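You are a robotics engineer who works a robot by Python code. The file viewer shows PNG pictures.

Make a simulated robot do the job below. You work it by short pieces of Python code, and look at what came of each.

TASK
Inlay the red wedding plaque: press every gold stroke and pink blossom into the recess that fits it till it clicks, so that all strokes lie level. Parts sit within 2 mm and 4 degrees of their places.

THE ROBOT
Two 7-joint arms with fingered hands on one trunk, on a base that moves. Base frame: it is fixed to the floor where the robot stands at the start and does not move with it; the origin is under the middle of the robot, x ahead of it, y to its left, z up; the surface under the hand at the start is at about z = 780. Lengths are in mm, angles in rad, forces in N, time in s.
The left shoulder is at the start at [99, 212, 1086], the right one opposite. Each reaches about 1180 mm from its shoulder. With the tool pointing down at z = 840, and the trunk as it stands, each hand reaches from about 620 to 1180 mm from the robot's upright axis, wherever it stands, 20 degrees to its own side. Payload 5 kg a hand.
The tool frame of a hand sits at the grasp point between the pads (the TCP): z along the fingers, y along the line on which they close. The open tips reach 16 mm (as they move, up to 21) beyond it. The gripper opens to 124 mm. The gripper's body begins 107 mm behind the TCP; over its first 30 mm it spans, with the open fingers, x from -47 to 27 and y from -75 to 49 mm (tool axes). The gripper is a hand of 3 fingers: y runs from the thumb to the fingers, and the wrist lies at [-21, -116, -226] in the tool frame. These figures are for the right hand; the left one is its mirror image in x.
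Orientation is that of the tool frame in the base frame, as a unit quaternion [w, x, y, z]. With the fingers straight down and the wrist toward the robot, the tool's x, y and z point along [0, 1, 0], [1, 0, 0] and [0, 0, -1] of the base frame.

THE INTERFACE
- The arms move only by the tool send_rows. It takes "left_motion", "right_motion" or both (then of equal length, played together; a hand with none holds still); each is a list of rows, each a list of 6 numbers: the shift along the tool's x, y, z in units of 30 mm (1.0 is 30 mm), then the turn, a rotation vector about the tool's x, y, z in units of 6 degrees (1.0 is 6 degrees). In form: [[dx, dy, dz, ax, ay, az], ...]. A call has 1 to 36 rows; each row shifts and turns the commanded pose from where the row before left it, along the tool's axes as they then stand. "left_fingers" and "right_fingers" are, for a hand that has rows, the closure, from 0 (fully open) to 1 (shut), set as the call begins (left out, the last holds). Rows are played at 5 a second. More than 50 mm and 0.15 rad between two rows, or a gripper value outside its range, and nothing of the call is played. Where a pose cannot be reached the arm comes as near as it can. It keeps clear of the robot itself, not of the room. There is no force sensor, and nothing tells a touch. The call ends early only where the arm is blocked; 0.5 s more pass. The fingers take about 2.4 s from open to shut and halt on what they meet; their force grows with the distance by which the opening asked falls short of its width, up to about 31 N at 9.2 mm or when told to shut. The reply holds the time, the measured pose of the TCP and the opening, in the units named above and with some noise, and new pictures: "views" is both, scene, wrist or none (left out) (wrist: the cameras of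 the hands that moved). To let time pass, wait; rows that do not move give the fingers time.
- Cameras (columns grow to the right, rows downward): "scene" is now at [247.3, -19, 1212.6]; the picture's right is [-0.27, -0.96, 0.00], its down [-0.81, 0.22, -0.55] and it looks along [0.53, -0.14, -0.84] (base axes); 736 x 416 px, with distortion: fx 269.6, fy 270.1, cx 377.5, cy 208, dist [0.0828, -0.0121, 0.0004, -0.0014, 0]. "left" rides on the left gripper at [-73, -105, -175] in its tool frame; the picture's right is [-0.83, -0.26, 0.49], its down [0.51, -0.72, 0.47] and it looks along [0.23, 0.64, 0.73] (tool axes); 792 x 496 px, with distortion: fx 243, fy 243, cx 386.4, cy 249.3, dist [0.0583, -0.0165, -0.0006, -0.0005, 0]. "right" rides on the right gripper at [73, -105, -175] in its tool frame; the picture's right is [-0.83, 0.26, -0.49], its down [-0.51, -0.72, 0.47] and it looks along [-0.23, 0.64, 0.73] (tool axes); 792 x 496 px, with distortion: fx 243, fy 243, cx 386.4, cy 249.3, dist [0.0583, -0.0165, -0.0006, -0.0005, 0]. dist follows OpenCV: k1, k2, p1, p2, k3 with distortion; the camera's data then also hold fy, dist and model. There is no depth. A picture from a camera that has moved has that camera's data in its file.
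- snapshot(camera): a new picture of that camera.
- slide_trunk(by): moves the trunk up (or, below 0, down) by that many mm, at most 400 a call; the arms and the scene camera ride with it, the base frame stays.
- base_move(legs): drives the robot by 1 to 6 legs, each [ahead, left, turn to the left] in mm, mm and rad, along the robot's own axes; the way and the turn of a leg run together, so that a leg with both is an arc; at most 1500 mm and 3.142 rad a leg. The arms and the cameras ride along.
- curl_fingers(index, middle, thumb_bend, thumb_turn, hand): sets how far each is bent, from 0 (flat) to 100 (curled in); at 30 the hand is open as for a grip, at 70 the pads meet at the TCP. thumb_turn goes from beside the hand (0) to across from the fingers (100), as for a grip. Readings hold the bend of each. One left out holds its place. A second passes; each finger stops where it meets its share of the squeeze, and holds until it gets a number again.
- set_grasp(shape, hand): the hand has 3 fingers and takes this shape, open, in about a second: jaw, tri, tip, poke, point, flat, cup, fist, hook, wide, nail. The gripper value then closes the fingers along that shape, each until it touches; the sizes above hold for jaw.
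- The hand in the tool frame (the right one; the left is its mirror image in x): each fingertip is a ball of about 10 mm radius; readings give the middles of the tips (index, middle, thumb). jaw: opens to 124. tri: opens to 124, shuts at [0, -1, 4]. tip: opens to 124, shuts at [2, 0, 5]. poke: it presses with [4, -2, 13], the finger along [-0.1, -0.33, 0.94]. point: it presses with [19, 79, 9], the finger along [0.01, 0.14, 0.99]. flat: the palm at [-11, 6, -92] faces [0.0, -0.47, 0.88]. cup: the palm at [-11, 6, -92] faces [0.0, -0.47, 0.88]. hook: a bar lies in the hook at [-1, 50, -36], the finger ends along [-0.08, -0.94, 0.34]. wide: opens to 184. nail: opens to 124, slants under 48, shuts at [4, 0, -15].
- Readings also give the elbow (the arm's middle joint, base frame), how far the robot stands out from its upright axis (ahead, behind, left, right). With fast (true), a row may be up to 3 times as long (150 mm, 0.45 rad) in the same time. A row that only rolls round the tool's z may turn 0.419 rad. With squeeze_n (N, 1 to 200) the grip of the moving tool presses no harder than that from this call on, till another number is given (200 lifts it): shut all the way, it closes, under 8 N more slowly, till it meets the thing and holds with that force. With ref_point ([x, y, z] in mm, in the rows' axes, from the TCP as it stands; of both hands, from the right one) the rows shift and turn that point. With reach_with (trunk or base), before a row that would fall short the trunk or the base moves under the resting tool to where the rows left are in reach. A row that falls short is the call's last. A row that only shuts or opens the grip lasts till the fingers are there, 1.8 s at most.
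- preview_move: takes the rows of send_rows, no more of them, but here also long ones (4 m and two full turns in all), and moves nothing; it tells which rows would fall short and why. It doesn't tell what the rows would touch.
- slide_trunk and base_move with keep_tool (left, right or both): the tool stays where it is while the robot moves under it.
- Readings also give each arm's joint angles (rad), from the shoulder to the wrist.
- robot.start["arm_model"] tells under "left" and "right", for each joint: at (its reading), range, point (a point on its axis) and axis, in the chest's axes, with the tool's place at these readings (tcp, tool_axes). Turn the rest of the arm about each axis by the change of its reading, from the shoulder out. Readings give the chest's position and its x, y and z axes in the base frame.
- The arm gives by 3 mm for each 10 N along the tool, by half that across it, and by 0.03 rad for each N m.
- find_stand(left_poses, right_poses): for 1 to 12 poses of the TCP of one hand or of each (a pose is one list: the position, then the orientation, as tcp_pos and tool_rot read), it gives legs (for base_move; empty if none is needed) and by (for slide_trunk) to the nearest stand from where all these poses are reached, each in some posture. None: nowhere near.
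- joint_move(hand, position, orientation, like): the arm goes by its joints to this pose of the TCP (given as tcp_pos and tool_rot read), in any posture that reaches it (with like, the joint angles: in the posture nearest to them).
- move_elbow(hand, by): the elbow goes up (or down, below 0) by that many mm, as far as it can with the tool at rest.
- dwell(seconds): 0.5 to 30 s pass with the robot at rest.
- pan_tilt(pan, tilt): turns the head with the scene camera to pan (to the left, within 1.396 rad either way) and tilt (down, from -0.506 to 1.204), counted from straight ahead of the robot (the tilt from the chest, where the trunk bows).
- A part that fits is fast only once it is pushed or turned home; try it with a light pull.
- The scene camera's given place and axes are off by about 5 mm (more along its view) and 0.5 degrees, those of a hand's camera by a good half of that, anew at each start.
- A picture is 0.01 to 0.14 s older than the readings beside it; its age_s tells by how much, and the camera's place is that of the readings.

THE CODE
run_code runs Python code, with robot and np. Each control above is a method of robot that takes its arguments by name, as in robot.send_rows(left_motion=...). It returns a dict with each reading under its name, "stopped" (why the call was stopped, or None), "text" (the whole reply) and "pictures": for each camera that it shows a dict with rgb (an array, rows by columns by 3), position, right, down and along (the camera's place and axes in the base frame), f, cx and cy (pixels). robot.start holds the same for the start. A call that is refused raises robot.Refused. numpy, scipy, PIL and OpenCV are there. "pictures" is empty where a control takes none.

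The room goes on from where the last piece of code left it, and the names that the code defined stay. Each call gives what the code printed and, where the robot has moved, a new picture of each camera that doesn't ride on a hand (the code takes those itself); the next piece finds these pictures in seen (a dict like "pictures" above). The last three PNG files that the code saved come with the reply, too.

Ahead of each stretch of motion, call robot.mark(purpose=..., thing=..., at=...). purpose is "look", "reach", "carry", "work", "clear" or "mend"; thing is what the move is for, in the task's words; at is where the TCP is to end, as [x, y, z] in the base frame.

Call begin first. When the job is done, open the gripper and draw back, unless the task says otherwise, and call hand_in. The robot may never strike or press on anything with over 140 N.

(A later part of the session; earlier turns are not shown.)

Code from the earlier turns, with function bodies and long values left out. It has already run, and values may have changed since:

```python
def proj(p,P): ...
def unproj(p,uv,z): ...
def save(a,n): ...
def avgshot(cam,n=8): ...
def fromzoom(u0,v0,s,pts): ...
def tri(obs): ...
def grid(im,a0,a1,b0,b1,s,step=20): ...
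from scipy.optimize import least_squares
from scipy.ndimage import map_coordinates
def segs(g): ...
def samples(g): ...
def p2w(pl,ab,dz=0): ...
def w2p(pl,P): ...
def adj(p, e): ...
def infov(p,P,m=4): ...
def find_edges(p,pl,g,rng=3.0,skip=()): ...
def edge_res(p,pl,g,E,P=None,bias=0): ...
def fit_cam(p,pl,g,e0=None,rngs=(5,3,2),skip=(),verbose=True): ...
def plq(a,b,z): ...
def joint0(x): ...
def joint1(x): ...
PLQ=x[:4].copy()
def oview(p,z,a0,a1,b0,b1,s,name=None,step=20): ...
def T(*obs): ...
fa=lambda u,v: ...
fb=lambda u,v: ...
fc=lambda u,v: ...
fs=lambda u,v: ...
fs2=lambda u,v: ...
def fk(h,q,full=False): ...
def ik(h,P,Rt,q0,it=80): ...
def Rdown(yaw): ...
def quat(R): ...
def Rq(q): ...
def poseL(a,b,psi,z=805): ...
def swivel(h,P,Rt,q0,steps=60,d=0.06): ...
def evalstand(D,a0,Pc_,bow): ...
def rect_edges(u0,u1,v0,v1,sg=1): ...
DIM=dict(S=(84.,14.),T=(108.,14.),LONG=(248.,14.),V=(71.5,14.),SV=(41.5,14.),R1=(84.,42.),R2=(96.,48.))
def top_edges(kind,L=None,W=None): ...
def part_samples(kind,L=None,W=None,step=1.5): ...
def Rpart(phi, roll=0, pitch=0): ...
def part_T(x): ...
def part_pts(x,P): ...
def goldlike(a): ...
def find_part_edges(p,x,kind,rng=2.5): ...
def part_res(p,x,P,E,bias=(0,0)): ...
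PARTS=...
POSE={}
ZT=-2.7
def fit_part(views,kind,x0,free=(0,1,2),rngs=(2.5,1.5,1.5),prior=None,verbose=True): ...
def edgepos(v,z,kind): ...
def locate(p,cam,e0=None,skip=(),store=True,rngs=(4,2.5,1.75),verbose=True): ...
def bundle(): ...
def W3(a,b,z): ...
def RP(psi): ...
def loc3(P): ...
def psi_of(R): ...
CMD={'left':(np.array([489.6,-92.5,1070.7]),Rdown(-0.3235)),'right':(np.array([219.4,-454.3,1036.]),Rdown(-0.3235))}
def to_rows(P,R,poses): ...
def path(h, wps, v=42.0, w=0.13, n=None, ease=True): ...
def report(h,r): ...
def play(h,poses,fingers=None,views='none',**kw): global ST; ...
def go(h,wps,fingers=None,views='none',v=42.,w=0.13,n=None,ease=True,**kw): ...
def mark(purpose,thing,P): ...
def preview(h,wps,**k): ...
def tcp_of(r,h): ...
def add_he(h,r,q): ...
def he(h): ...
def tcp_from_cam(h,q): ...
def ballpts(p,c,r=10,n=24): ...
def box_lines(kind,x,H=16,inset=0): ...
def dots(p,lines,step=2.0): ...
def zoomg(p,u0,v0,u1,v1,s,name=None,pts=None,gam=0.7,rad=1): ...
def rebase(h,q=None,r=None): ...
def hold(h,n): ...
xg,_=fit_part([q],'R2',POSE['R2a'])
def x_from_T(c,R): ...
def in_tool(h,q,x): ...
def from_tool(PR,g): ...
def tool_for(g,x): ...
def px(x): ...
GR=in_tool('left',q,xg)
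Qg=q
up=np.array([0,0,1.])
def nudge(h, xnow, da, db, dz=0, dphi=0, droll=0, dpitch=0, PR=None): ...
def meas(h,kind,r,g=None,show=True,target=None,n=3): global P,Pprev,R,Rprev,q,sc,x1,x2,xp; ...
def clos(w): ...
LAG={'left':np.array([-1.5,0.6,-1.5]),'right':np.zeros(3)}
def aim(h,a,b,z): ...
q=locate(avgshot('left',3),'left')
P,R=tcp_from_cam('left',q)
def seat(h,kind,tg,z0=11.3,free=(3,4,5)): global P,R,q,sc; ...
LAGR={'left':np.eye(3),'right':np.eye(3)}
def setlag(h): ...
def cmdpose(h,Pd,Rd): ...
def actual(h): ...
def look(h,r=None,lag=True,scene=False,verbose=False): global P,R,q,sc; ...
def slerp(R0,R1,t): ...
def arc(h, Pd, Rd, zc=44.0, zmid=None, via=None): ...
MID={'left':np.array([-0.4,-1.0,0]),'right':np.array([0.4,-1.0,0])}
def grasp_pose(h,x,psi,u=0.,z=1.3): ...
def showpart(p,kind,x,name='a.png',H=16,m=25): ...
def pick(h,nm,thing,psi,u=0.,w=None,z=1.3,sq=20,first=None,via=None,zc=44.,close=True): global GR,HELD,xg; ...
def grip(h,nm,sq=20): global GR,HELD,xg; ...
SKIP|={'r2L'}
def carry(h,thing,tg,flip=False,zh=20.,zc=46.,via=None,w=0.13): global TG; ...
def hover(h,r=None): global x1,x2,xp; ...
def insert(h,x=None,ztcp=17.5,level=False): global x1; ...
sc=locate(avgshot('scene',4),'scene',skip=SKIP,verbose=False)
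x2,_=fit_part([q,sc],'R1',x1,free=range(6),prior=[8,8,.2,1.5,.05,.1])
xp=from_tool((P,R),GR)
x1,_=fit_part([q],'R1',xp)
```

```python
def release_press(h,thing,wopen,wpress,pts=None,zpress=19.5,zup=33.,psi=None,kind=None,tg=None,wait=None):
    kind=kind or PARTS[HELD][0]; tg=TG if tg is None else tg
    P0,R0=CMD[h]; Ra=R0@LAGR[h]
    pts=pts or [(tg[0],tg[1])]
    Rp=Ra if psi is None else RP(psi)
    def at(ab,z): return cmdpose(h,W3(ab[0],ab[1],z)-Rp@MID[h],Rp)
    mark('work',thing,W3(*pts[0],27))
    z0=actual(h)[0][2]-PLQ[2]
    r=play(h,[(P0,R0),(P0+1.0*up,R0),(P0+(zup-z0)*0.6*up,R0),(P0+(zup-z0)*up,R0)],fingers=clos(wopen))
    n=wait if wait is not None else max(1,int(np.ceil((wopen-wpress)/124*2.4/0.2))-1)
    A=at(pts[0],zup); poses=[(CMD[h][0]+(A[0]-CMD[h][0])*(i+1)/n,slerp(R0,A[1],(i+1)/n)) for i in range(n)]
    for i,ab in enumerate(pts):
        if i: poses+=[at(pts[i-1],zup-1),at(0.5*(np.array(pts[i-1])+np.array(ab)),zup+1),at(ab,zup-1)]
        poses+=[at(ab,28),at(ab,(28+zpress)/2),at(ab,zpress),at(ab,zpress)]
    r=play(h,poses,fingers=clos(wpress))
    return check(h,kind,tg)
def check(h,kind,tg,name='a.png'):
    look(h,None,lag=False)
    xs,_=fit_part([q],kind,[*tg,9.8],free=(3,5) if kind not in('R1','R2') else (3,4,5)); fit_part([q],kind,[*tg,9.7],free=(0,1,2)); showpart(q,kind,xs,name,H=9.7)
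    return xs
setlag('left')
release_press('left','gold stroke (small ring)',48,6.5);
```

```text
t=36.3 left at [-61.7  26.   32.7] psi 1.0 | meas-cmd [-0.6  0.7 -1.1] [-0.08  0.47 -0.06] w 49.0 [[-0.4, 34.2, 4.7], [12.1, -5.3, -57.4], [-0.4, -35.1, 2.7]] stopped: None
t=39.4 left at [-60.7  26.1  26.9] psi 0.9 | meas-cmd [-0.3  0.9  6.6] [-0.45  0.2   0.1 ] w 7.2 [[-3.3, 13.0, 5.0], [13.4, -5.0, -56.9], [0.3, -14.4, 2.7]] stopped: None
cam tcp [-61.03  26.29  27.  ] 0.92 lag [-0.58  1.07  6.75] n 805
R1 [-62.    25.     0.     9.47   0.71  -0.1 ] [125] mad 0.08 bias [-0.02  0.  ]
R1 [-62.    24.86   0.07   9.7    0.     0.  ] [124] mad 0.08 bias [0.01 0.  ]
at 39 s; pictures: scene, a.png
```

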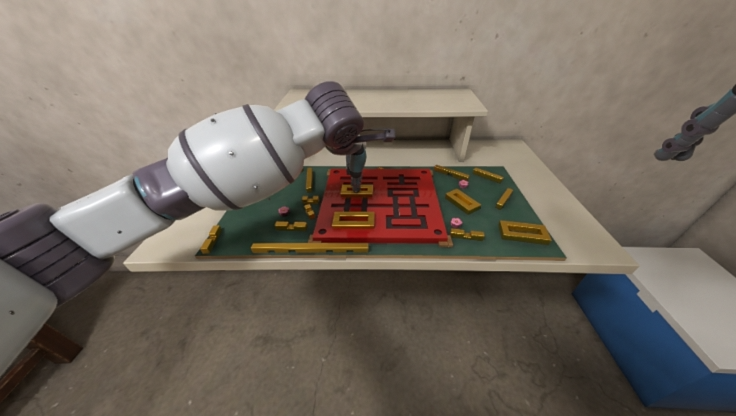

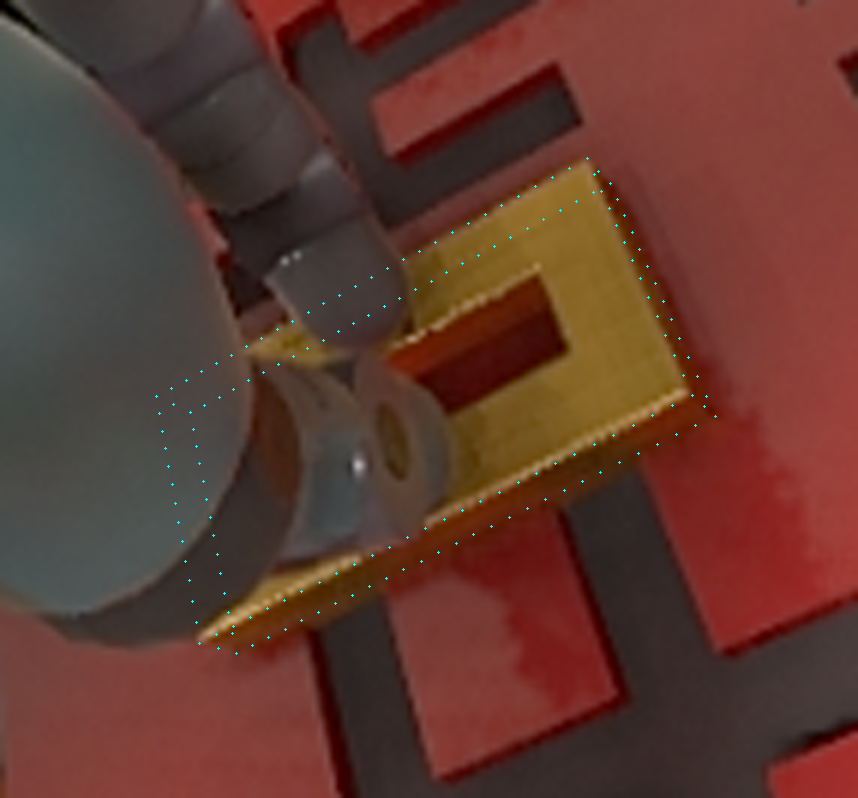

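```python
SKIP|={'r1L'}
LAG['left']=np.array([-1.2,0.9,-0.7])
POSE['SV2']=np.array([-177.6,-46.2,np.radians(-61.75),ZT,0,0])
Pd,Rd=grasp_pose('left',POSE['SV2'],-61.75,-13.9)
preview('left',arc('left',*cmdpose('left',Pd,Rd)))
pick('left','SV2','gold stroke (short upright)',-61.75,u=-13.9,w=22,close=False)
save(q['rgb'],'b.png')
```

```text
every row is in reach
left fingertips at the last pose, as now bent (base frame): [[625.0, 36.0, 804.0], [638.0, 56.0, 866.0], [623.0, 63.0, 806.0]]
t=42.5 left at [-183.3  -31.5    0.6] psi -61.7 | meas-cmd [-1.   2.6 -1.4] [ 0.12  0.38 -0.01] w 23.5 [[-1.7, 21.0, 5.6], [13.4, -5.0, -56.9], [0.2, -22.1, 2.4]] stopped: None
cam tcp [-183.06  -33.8     0.9 ] -61.66 lag [-0.77  0.23 -1.1 ] n 855
SV [-177.46  -46.35  -62.08   -2.7     0.      0.  ] [43] mad 0.12 bias [ 0.01 -0.02]
grasp error (tool axes) [-0.6 -0.1  0.4]
at 42 s; pictures: scene, a.png, b.png
```

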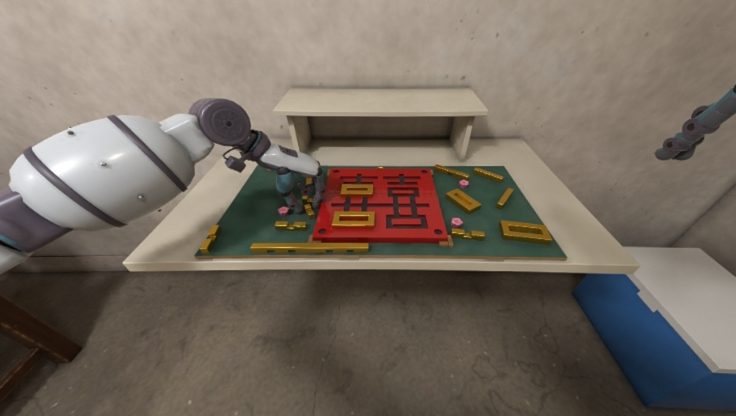

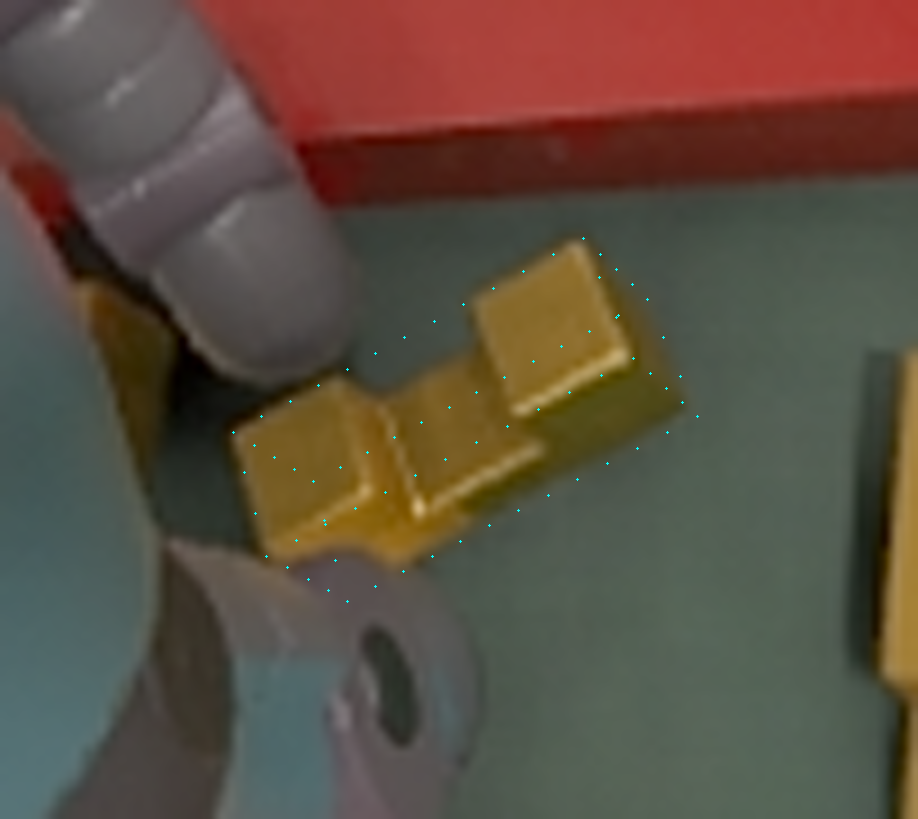

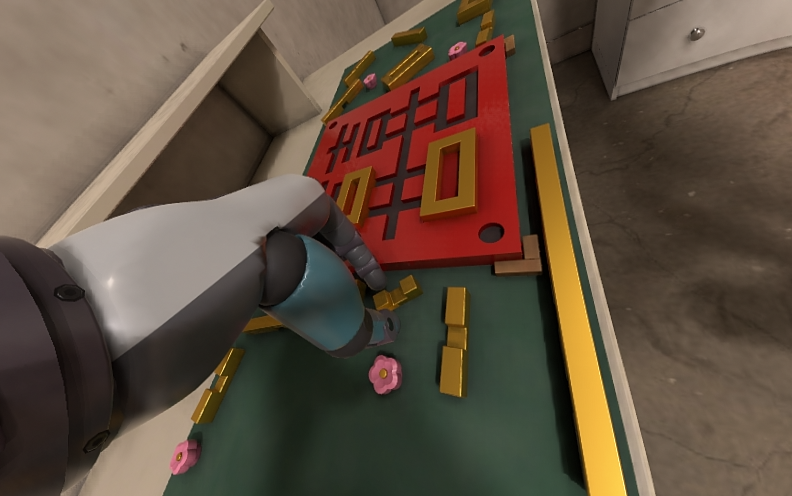

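```python
grip('left','SV2')
fit_part([q],'SV',xg,free=range(6),prior=[8,8,.2,.5,.2,.2]);
```

```text
t=43.6 left at [-183.3  -31.9    0.5] psi -61.7 | meas-cmd [-1.   2.2 -1.5] [ 0.24  0.39 -0.01] w 10.9 [[-2.8, 11.7, 4.9], [12.9, -5.5, -58.8], [0.2, -16.1, 3.4]] stopped: None
cam tcp [-182.93  -34.08    0.83] -61.63 lag [-0.65 -0.05 -1.17] n 855
SV [-179.99  -47.99  -64.9    -2.7     0.      0.  ] [37] mad 0.12 bias [-0.   -0.08]
in tool [-13.63  -4.01   3.57]
SV [-179.96  -47.94  -64.56   -2.71   -0.55    0.93] [37] mad 0.11 bias [-0.   -0.06]
at 44 s; pictures: scene, a.png
```

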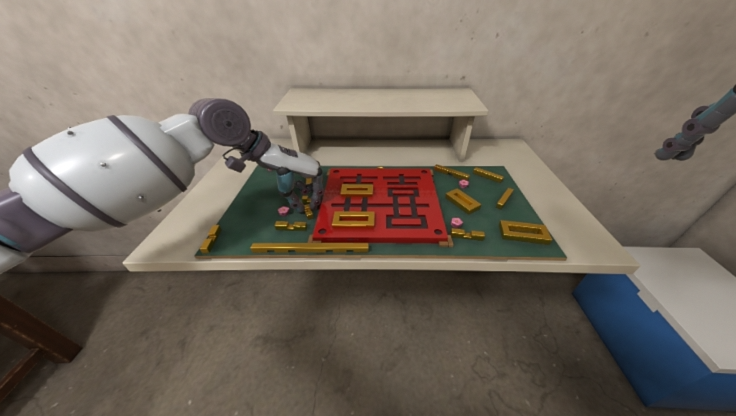

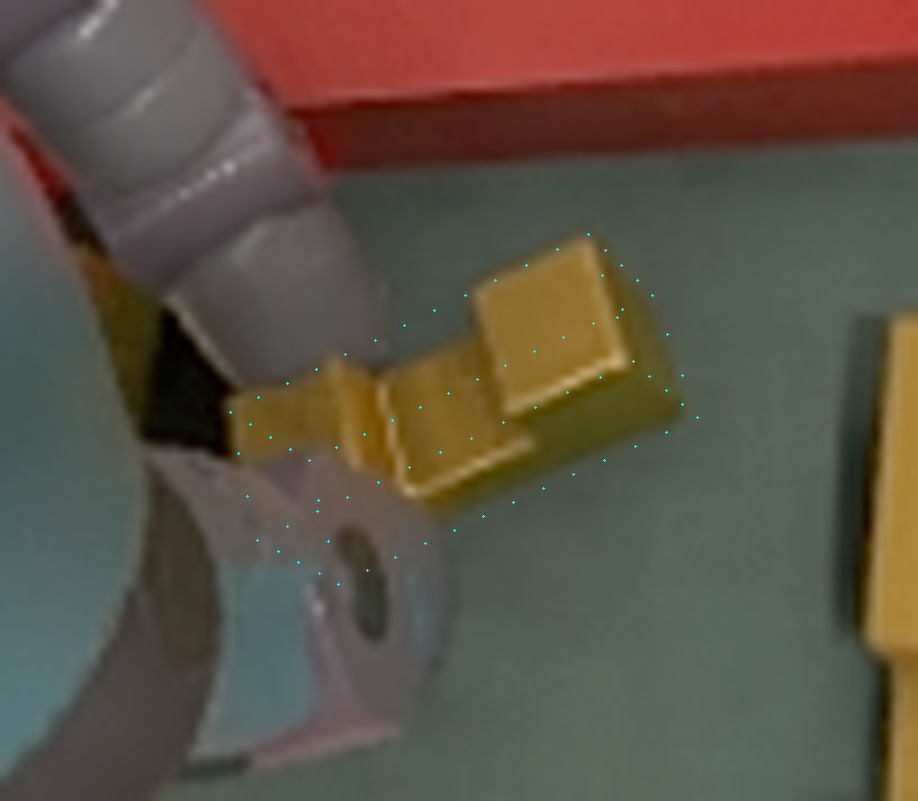

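```python
def carry(h,thing,tg,zh=22.,zc=46.,via=None,w=0.13):
    global TG
    TG=np.array([tg[0],tg[1],np.radians(tg[2])]); Pd,Rd=tool_for(GR,[*TG,zh])
    mark('carry',thing,Pd-8*up)
    Pc_,Rc_=cmdpose(h,Pd,Rd)
    poses=path(h,arc(h,Pc_+1.5*up,Rc_,zc=zc,via=via),w=w)+[(Pc_,Rc_)]
    r=play(h,poses)
    if r['stopped']: raise RuntimeError('stopped')
    hover(h,r)
def closer(h,ztop=17.8,x=None,level=False):
    x=x1 if x is None else x
    dphi=-np.degrees((x[2]-TG[2]+np.pi)%(2*np.pi)-np.pi)
    kw=dict(droll=-np.degrees(x[4]),dpitch=-np.degrees(x[5])) if level else {}
    r=play(h,[nudge(h,x,TG[0]-x[0],TG[1]-x[1],ztop-x[3],dphi,PR=(P,R),**kw)])
    hover(h,r)
carry('left','gold stroke (short upright)',(-62,94,-90))
```

```text
t=45.9 left at [-56.8 108.3  27.7] psi -87.2 | meas-cmd [1.3 0.4 1. ] [0.3  0.08 0.38] w 9.6 [[-3.9, 12.9, 4.2], [13.0, -3.3, -70.7], [-0.6, -15.2, 2.8]] stopped: None
cam tcp [-58.01 106.52  27.38] -87.11 lag [ 0.11 -1.38  0.68] n 972
pred  [-61.35  92.68 -90.37  23.92  -0.25  -0.24]
SV [-61.14  92.22 -91.32  23.92  -0.25  -0.24] [39] mad 0.22 bias [-0.09 -0.01]
SV [-60.28  92.66 -91.9   22.42  -0.79  -0.44] [39, 33] mad 0.28 bias [-0.11 -0.01]
error a,b,phi [ 0.86 -1.78 -1.32]
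at 46 s; pictures: scene, a.png
```

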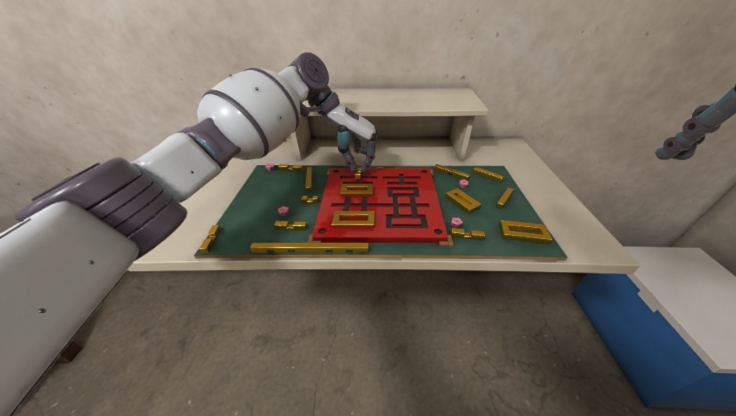

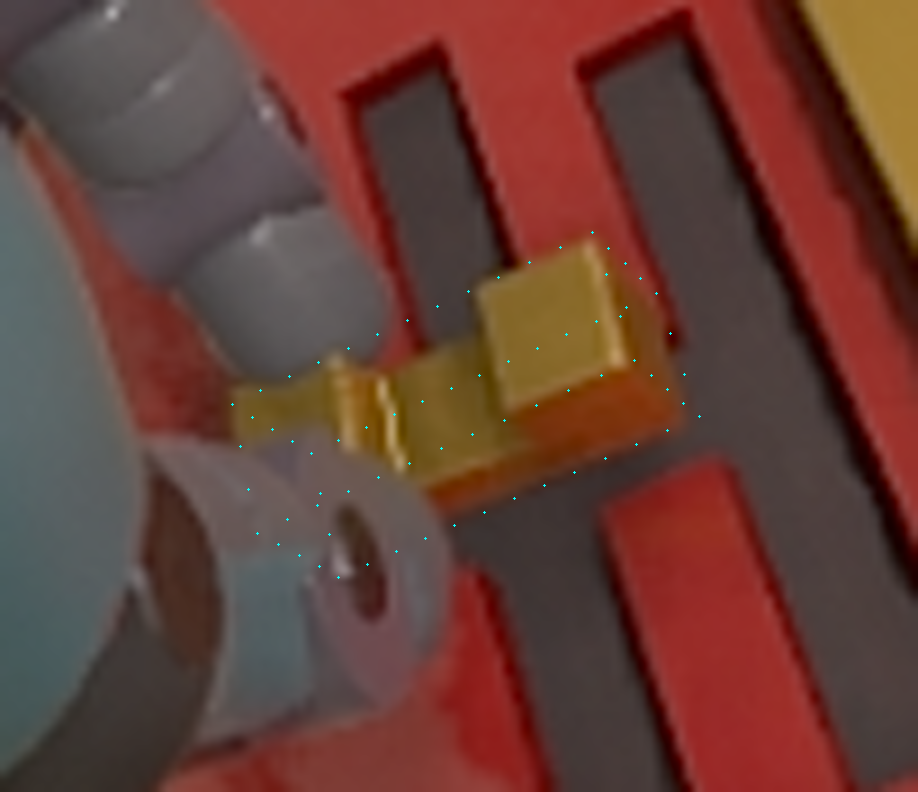

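```python
closer('left')
fit_part([q],'SV',x1,free=range(6),prior=[8,8,.2,.5,.2,.2]);
zoomg(q,355,265,430,330,14,'b.png',proj(q,part_pts(x1,part_samples('SV')[0])));
```

```text
t=46.5 left at [-61.  110.6  21.1] psi -85.8 | meas-cmd [-1.7  0.8  0.5] [0.31 0.2  0.32] w 9.6 [[-3.9, 12.9, 4.2], [13.0, -3.3, -70.7], [-0.6, -15.2, 2.8]] stopped: None
cam tcp [-60.36 108.53  20.54] -85.77 lag [-1.06 -1.22 -0.05] n 961
pred  [-63.38  94.62 -89.03  17.07  -0.31  -0.22]
SV [-63.16  93.96 -89.79  17.07  -0.31  -0.22] [38] mad 0.18 bias [-0.05 -0.01]
SV [-62.16  94.58 -90.06  15.19  -1.32  -0.22] [39, 36] mad 0.25 bias [-0.   -0.13]
error a,b,phi [-1.16 -0.04  0.21]
SV [-63.07  94.   -90.09  17.08  -4.49  -0.1 ] [39] mad 0.11 bias [ 0.   -0.02]
at 46 s; pictures: scene, a.png, b.png
```

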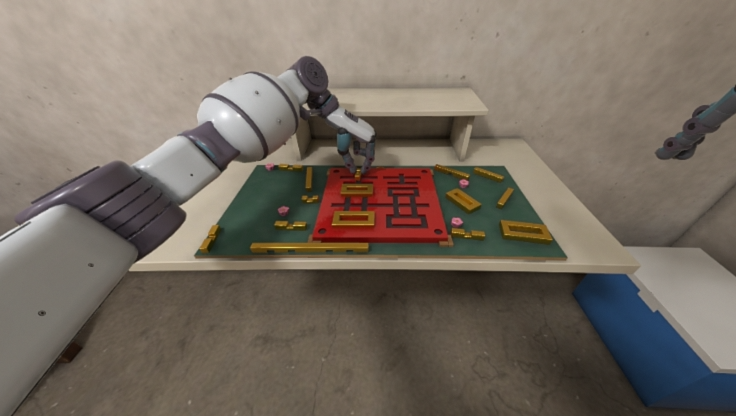

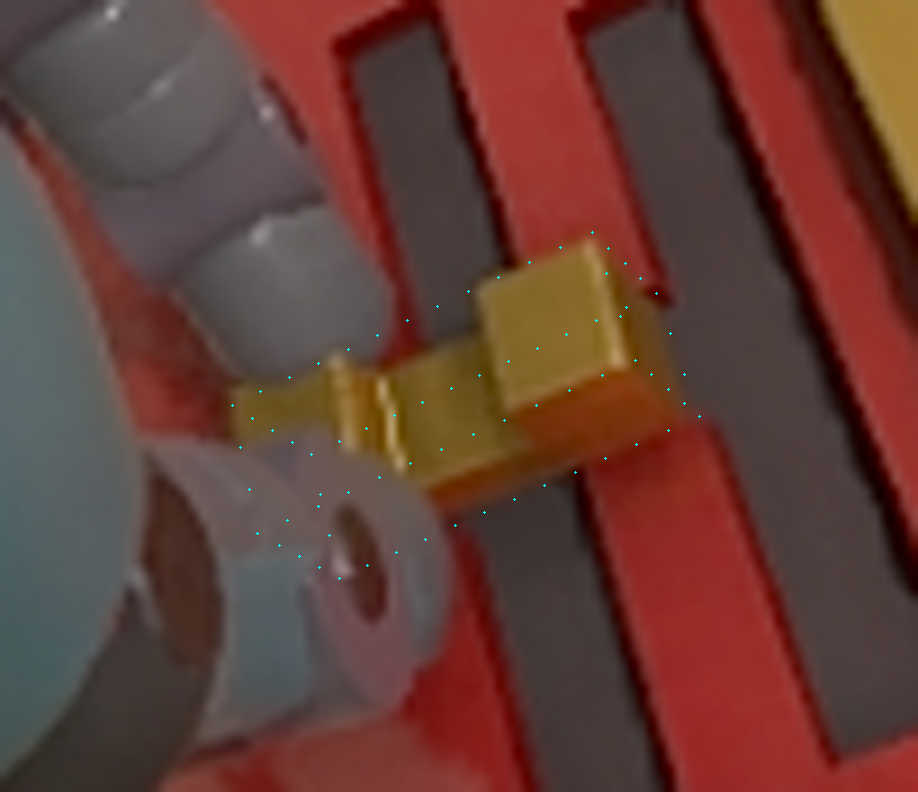

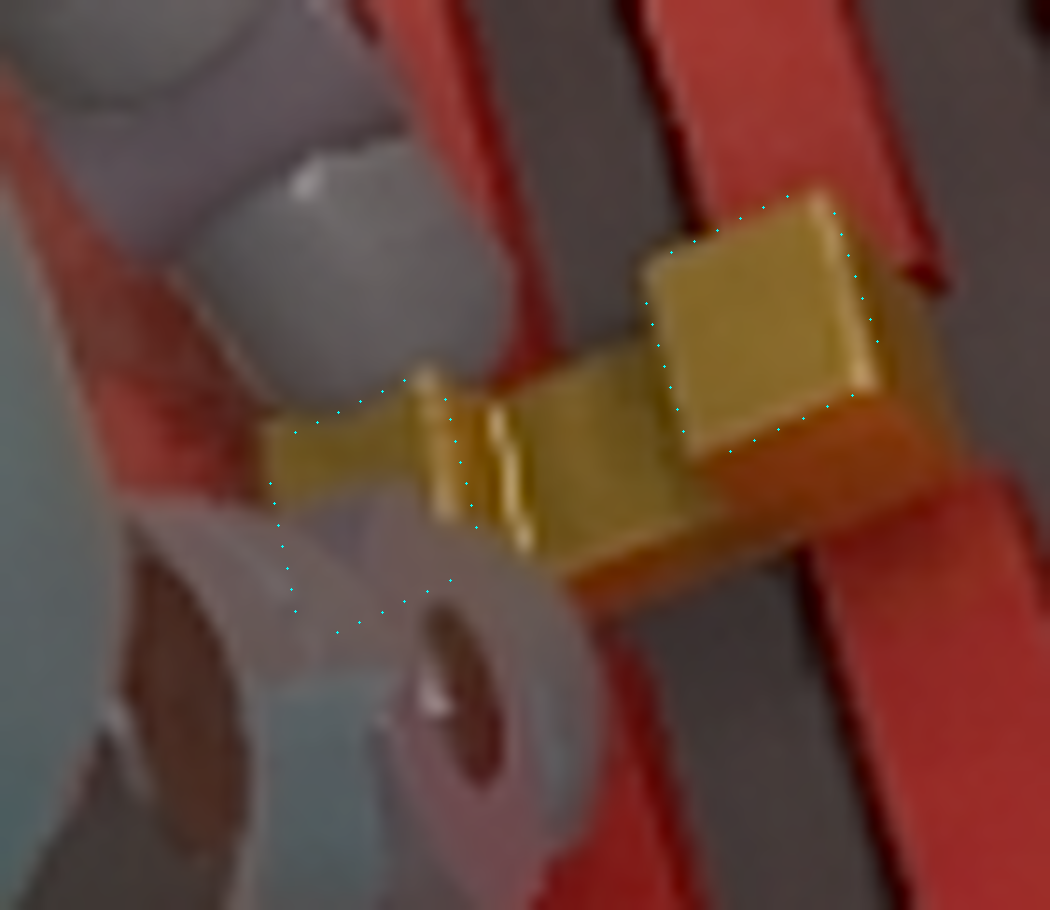

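```python
def side_samples(kind,D=13.4,step=1.5):
    L,W=DIM[kind]; P=[];N=[]
    gaps={'T':[0],'LONG':[-84,-40,40,84]}.get(kind,[])
    for p0,p1,n in rect_edges(-L/2,L/2,-W/2,W/2):
        l=np.hypot(p1[0]-p0[0],p1[1]-p0[1]); m=2.5; k=max(2,int((l-2*m)/step)+1)
        for f in np.linspace(m/l,1-m/l,k):
            s=np.array(p0)+(np.array(p1)-np.array(p0))*f
            if any(abs(s[0]-g)<12 for g in gaps): continue
            P.append([s[0],s[1],-D]); N.append([n[0],n[1],0])
    return np.array(P,float),np.array(N,float)
def pts3(x,P):
    c,R=part_T(x); return c+P@R.T
def find_side_edges(p,x,kind,rng=2.0):
    P,N=side_samples(kind); Wp=pts3(x,P); c,Rp=part_T(x)
    d=p['position']-Wp; d/=np.linalg.norm(d,axis=1,keepdims=True); face=np.sum(d*(N@Rp.T),1)
    Tn=np.c_[-N[:,1],N[:,0],N[:,2]]; uv=proj(p,Wp); t=proj(p,pts3(x,P+Tn*.5))-uv; t/=np.linalg.norm(t,axis=1,keepdims=True)+1e-12
    n=np.c_[-t[:,1],t[:,0]]; dn=proj(p,pts3(x,P+[0,0,13.4]))-uv; hpx=np.sum(n*dn,1); n*=-np.sign(hpx)[:,None]
    ok=infov(p,Wp,rng+3)&(face>0.1)&(abs(hpx)>3.6); ts=np.arange(-rng-2.25,rng+2.26,0.25); im=p['rgb'].astype(np.float32)
    prof=np.zeros((len(P),len(ts),3))
    for o in (-0.8,0,0.8):
        q_=uv[:,None,:]+n[:,None,:]*ts[None,:,None]+t[:,None,:]*o
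        for ch in range(3): prof[...,ch]+=map_coordinates(im[...,ch],[q_[...,1],q_[...,0]],order=1,mode='nearest')/3
    f=prof@np.array([0,1.,-1.]); gr=np.zeros_like(f); gr[:,4:-4]=f[:,:-8]-f[:,8:]
    gr[:,:8]=0; gr[:,-8:]=0; j=np.argmax(gr,1); idx=[]; pts=[]
    for i in np.where(ok)[0]:
        k=j[i]
        if k<=8 or k>=len(ts)-9 or gr[i,k]<7: continue
        a=prof[i,k-8]; b=prof[i,k+8]
        if not(a[2]<0.45*a[1] and a[1]>18): continue
        red=b[0]>1.8*b[1]; mat=b[1]>1.05*b[0]; floor=b.max()<75 and b[0]>1.08*b[2]
        if not(red or mat or floor) or b[2]<0.5*b[1]: continue
        ww=np.clip(gr[i,k-5:k+6]-0.5*gr[i,k],0,None); idx.append(i); pts.append(uv[i]+n[i]*(ww@ts[k-5:k+6])/ww.sum())
    idx=np.array(idx,int); return idx,np.array(pts).reshape(-1,2),n[idx]
def side_res(p,x,P,E):
    idx,pts,n=E
    return np.sum((proj(p,pts3(x,P[idx]))-pts)*n,1) if len(idx) else np.zeros(0)
def fit6(p,kind,x0,prior=(8,8,.2,.4,.07,.05),verbose=True,rngs=(2.5,1.5,1.5),xi=None):
    x=np.array(x0,float); xi=x.copy() if xi is None else np.array(xi,float); Pt,_=part_samples(kind); Ps,_=side_samples(kind); b=np.array([0,-0.12])
    for rng in rngs:
        E=find_part_edges(p,x,kind,rng); Es=find_side_edges(p,x,kind,rng+.5)
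        f=lambda y:np.r_[part_res(p,y[:6],Pt,E,y[6:])/0.25,side_res(p,y[:6],Ps,Es)/0.35,(y[6:]-[0,-.12])/0.04,(y[:6]-xi)/np.array(prior)*2]
        so=least_squares(f,np.r_[x,b],loss='soft_l1',x_scale='jac'); x=so.x[:6]; b=so.x[6:]
    if verbose: print('fit6',kind,px(x),len(E[0]),len(Es[0]),'mad',round(np.median(abs(so.fun))*.25,2),'bias',np.round(b,2),'foot',np.round(w2p(PLQ,pts3(x,np.array([[0,0,-14.]])))[0],2))
    return x
for nm in ('V2','T1','SV1','V3','LONG'):
    kind=PARTS[nm][0]; xx,_=fit_part([q],kind,POSE[nm],verbose=False); Es=find_side_edges(q,xx,kind)
    if len(Es[0]): print(nm,len(Es[0]),np.round(np.median(side_res(q,xx,side_samples(kind)[0],Es)),2)); fit6(q,kind,xx)
fit6(Qg,'R2',np.array([-319.3,56.6,np.radians(-23),ZT,0,0]))
x6=fit6(q,'SV',x1)
Es=find_side_edges(q,x6,'SV'); zoomg(q,355,265,430,330,14,'b.png',np.vstack([Es[1],find_part_edges(q,x6,'SV')[1]]));
```

```text
T1 3 -1.01
fit6 T [-207.08   99.14   99.56   -2.7    -1.44    0.04] 3 9 mad 0.06 bias [ 0.   -0.12] foot [-206.73   99.19]
fit6 R2 [-319.26   56.48  -23.09   -2.68   -0.58   -0.25] 182 29 mad 0.1 bias [ 0.04 -0.09] foot [-319.26   56.32]
fit6 SV [-62.93  94.05 -90.47  17.01  -4.29   0.18] 39 21 mad 0.12 bias [-0.01 -0.12] foot [-63.97  94.11]
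at 46 s; pictures: b.png
```

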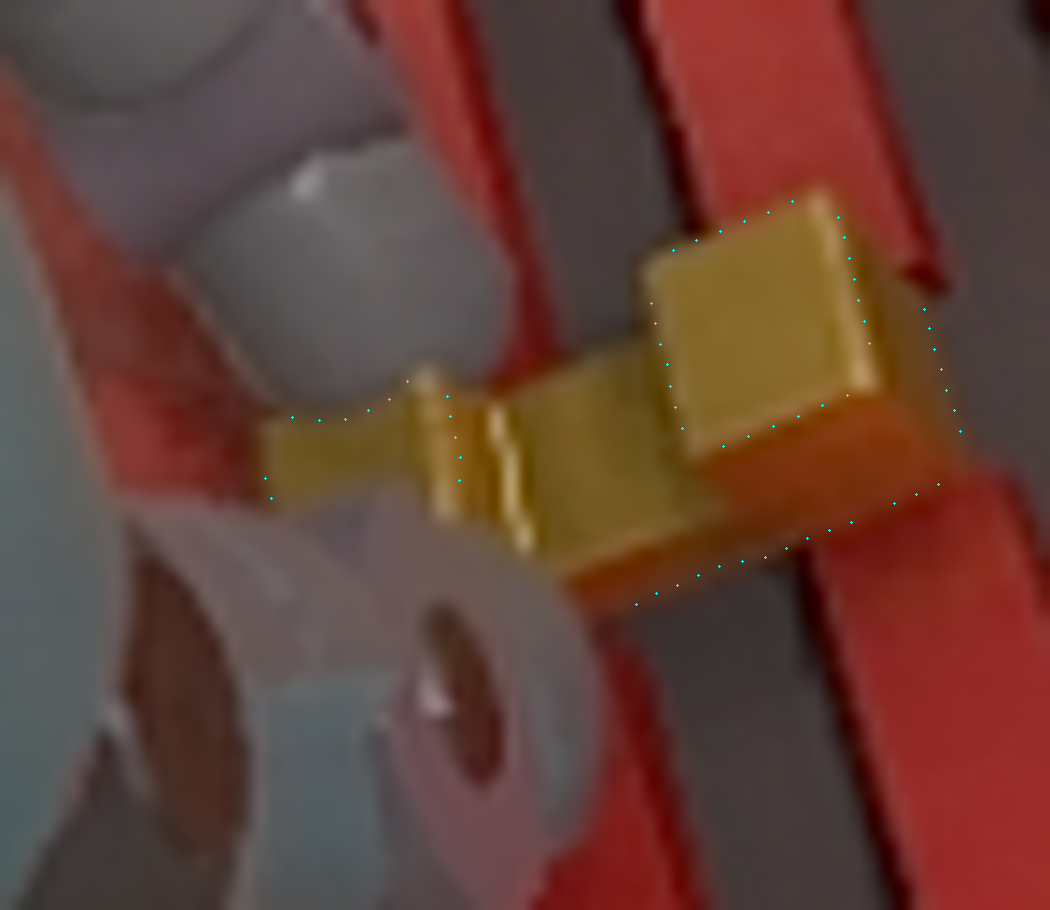

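```python
GR=in_tool('left',q,x6)
def hover(h,r=None,show=True):
    global xp,x1,GR
    kind=PARTS[HELD][0]
    look(h,r); xp=from_tool((P,R),GR); print('pred ',px(xp))
    x1=fit6(q,kind,xp,rngs=(3,2,1.5)); GR=in_tool(h,q,x1)
    print('error a,b,phi',np.round([x1[0]-TG[0],x1[1]-TG[1],np.degrees((x1[2]-TG[2]+np.pi)%(2*np.pi)-np.pi)],2))
    if show: showpart(q,kind,x1,H=13.4)
closer('left',17.3,x6,level=True)
```

```text
t=47.1 left at [-60.8 111.2  21.5] psi -85.3 | meas-cmd [-2.   1.4  0.5] [0.01 0.24 0.33] w 9.6 [[-3.9, 12.9, 4.2], [13.0, -3.3, -70.7], [-0.6, -15.2, 2.8]] stopped: None
cam tcp [-60.33 109.32  21.27] -85.25 lag [-1.57 -0.41  0.27] n 961
pred  [-62.48  94.82 -89.96  17.56   0.29   0.18]
fit6 SV [-62.34  94.68 -90.12  17.51   0.31   0.27] 39 23 mad 0.1 bias [-0.01 -0.13] foot [-62.27  94.75]
error a,b,phi [-0.34  0.68 -0.12]
at 47 s; pictures: scene, a.png
```

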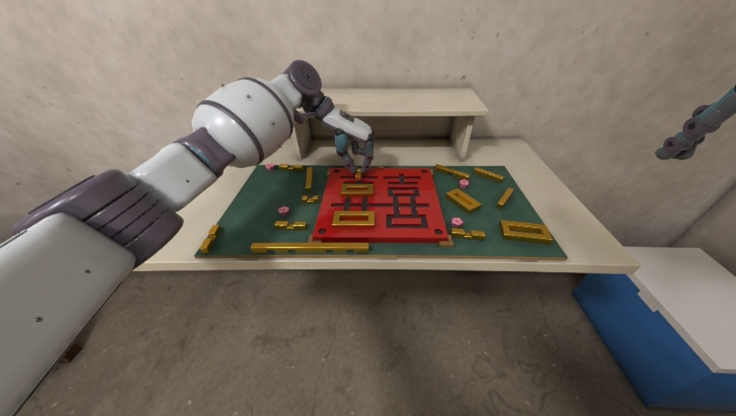

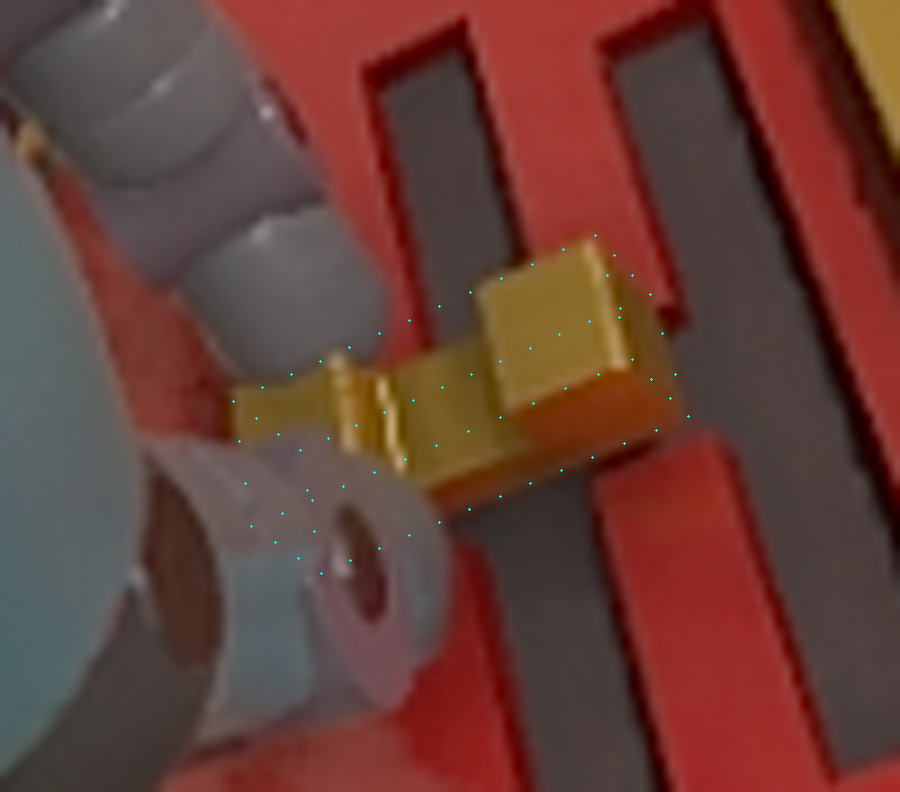

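```python
def insert(h,x=None,ztcp=17.0,level=False,off=(0,0)):
    global x1,xp
    x=x1 if x is None else x
    dphi=-np.degrees((x[2]-TG[2]+np.pi)%(2*np.pi)-np.pi); dz=ztcp-loc3(P)[2]
    kw=dict(droll=-np.degrees(x[4]),dpitch=-np.degrees(x[5])) if level else {}
    A=nudge(h,x,TG[0]+off[0]-x[0],TG[1]+off[1]-x[1],0,dphi,PR=(P,R),**kw)
    r=play(h,[(A[0]+dz*0.1*up,A[1]),(A[0]+dz*0.6*up,A[1]),(A[0]+dz*up,A[1])])
    inside(h)
def inside(h):
    global x1,xp
    kind=PARTS[HELD][0]
    look(h,None,lag=False); xp=from_tool((P,R),GR); print('pred ',px(xp))
    x1=fit6(q,kind,xp,prior=(8,8,.2,.6,.1,.1)); showpart(q,kind,x1,H=13.4)
insert('left',off=(0,0.15))
```

```text
t=48.0 left at [-58.5 111.2  17.1] psi -85.3 | meas-cmd [-0.   2.   0.3] [0.02 0.23 0.45] w 10.2 [[-4.1, 13.1, 5.6], [13.0, -3.3, -70.7], [-1.4, -14.9, 2.9]] stopped: None
cam tcp [-60.02 109.02  18.09] -85.24 lag [-1.57 -0.17  1.36] n 955
pred  [-62.02  94.39 -90.1   14.33   0.37   0.3 ]
fit6 SV [-62.17  94.03 -86.42  14.29  14.62  -1.52] 23 12 mad 0.07 bias [-0.02 -0.12] foot [-58.62  93.88]
at 48 s; pictures: scene, a.png
```

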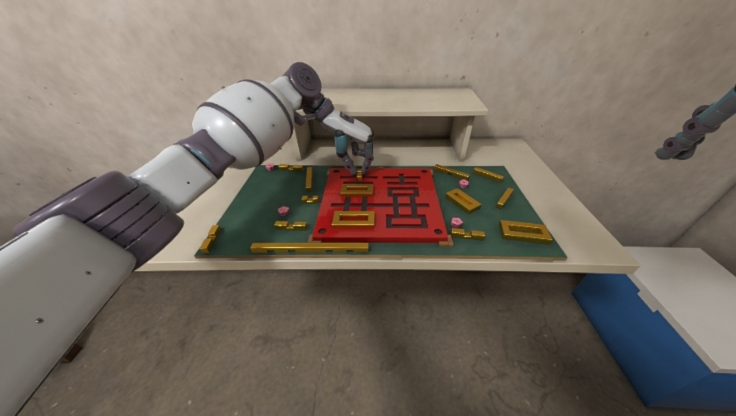

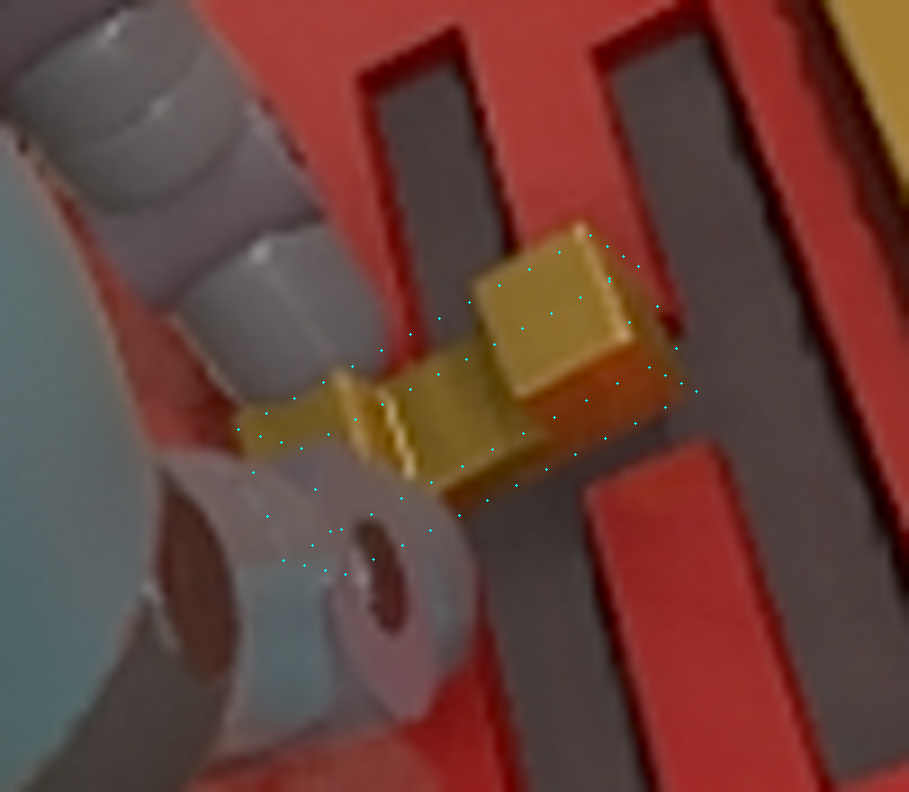

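```python
sc=locate(avgshot('scene',6),'scene',skip=SKIP,verbose=False)
for d in ([0,0,0,0,0,0],[1.5,0,.1,0,0,0],[0,0,0,1.5,0,-.12],[1,0,.05,1,0,-.06]):
    xx=fit6(q,'SV',xp+np.array(d),prior=(8,8,.3,2,.2,.2),rngs=(3,2.5,2,1.5))
Es=find_side_edges(q,xx,'SV'); zoomg(q,355,265,430,330,14,'b.png',np.vstack([Es[1],find_part_edges(q,xx,'SV')[1]]))
showpart(q,'SV',xx,H=13.4)
zoomg(sc,340,155,380,190,24,'c.png',dots(sc,box_lines('SV',xx,13.4),4));
```

```text
fit6 SV [-62.21  94.07 -86.7   14.02  15.95  -1.42] 21 12 mad 0.07 bias [-0.01 -0.12] foot [-58.35  93.95]
fit6 SV [-60.26  94.24 -83.69  14.45   2.18  -1.31] 38 14 mad 0.1 bias [-0.01 -0.13] foot [-59.69  93.98]
fit6 SV [-60.82  93.9  -84.22  15.32   2.32  -2.09] 38 14 mad 0.12 bias [-0.03 -0.13] foot [-60.2   93.45]
fit6 SV [-60.56  94.05 -84.03  14.95   2.36  -1.71] 38 15 mad 0.1 bias [-0.02 -0.13] foot [-59.94  93.7 ]
at 48 s; pictures: b.png, a.png, c.png
```

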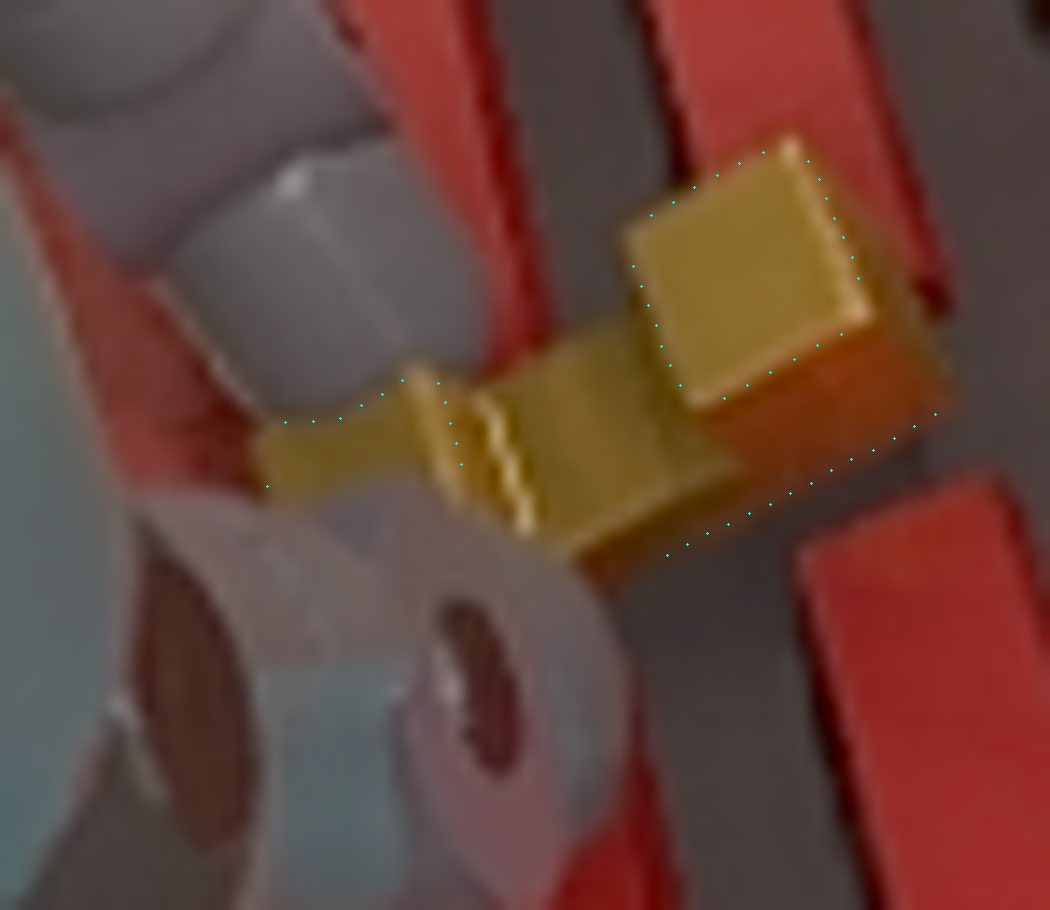

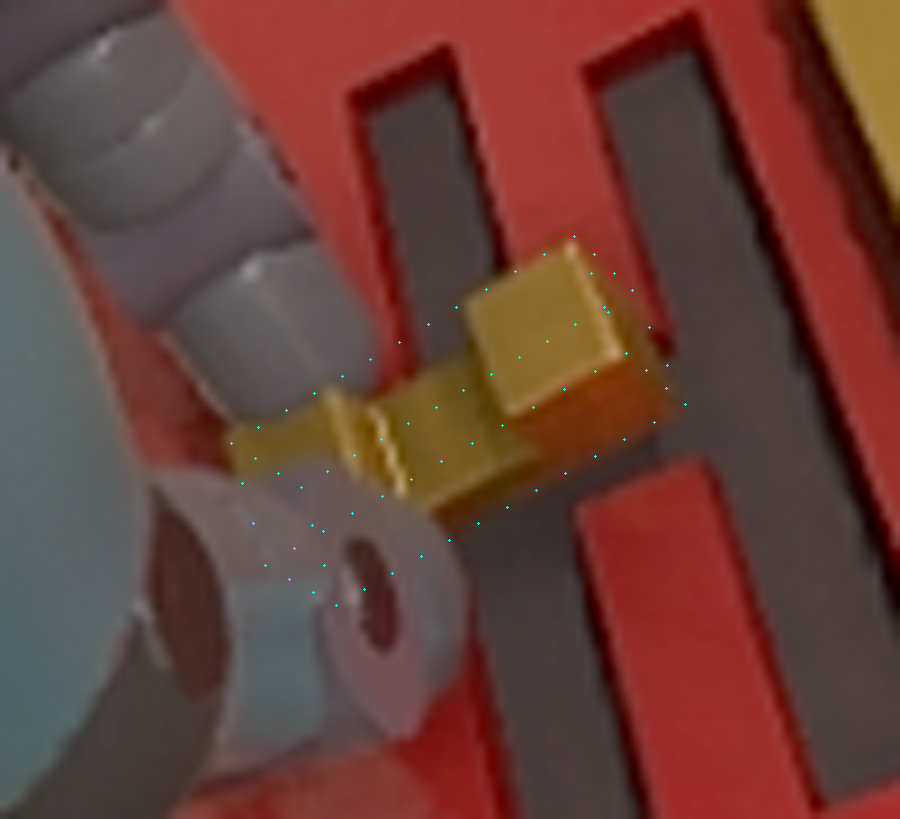

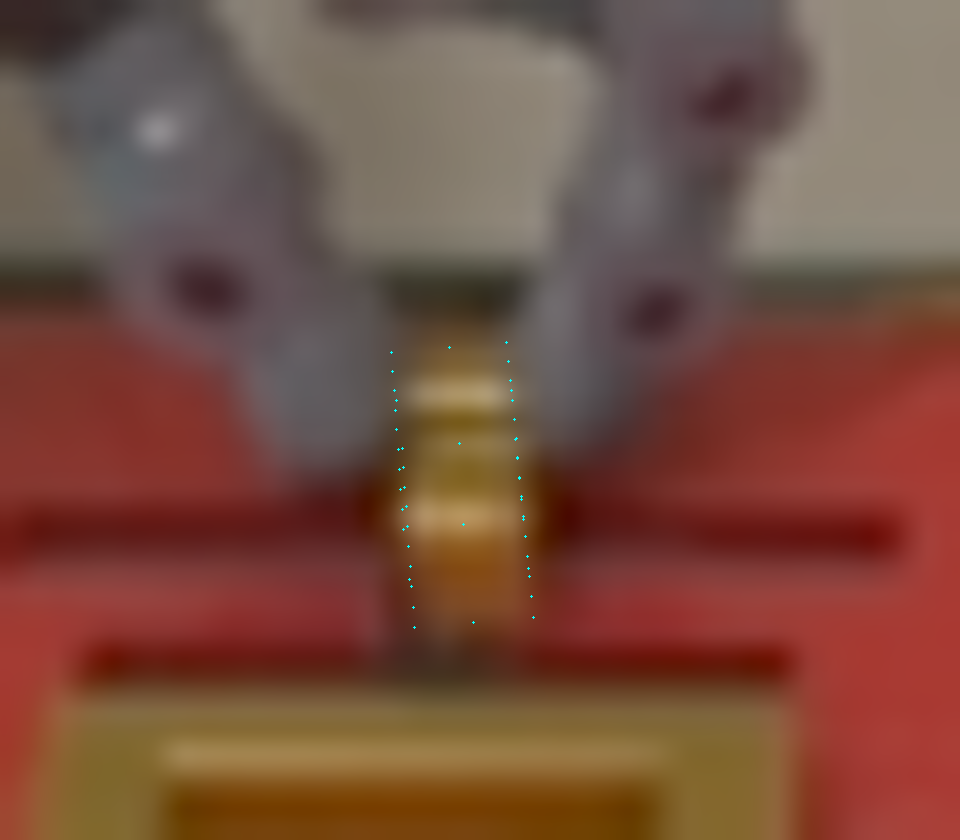

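```python
xx=fit6(q,'SV',np.array([-60.4,94.1,np.radians(-83.8),14.6,.04,-.025]),prior=(8,8,.3,.5,.2,.2))
GR_old=GR; GR=in_tool('left',q,xx)
mark('mend','gold stroke (short upright)',P+2.5*up)
r=play('left',[(CMD['left'][0]+3.5*up,CMD['left'][1])])
look('left',r)
for g in (GR,GR_old): fit6(q,'SV',from_tool((P,R),g),prior=(8,8,.3,.5,.2,.2),rngs=(3,2.5,2,1.5))
showpart(q,'SV',from_tool((P,R),GR),H=13.4)
```

```text
fit6 SV [-60.41  94.18 -83.61  14.61   2.09  -1.47] 38 13 mad 0.11 bias [-0.01 -0.13] foot [-59.86  93.88]
t=48.6 left at [-60.6 109.9  19.3] psi -85.1 | meas-cmd [-2.1  0.7 -1. ] [0.03 0.35 0.23] w 10.1 [[-4.1, 13.1, 5.6], [13.0, -3.3, -70.7], [-3.1, -15.2, 2.7]] stopped: None
cam tcp [-60.28 109.11  19.82] -85.21 lag [-1.83 -0.08 -0.41] n 957
fit6 SV [-60.23  93.83 -81.65  16.38   1.41  -1.38] 34 14 mad 0.13 bias [-0.01 -0.14] foot [-59.84  93.55]
fit6 SV [-59.94  93.93 -82.33  16.12   1.46  -1.64] 33 16 mad 0.12 bias [-0.01 -0.15] foot [-59.53  93.58]
at 49 s; pictures: scene, a.png
```

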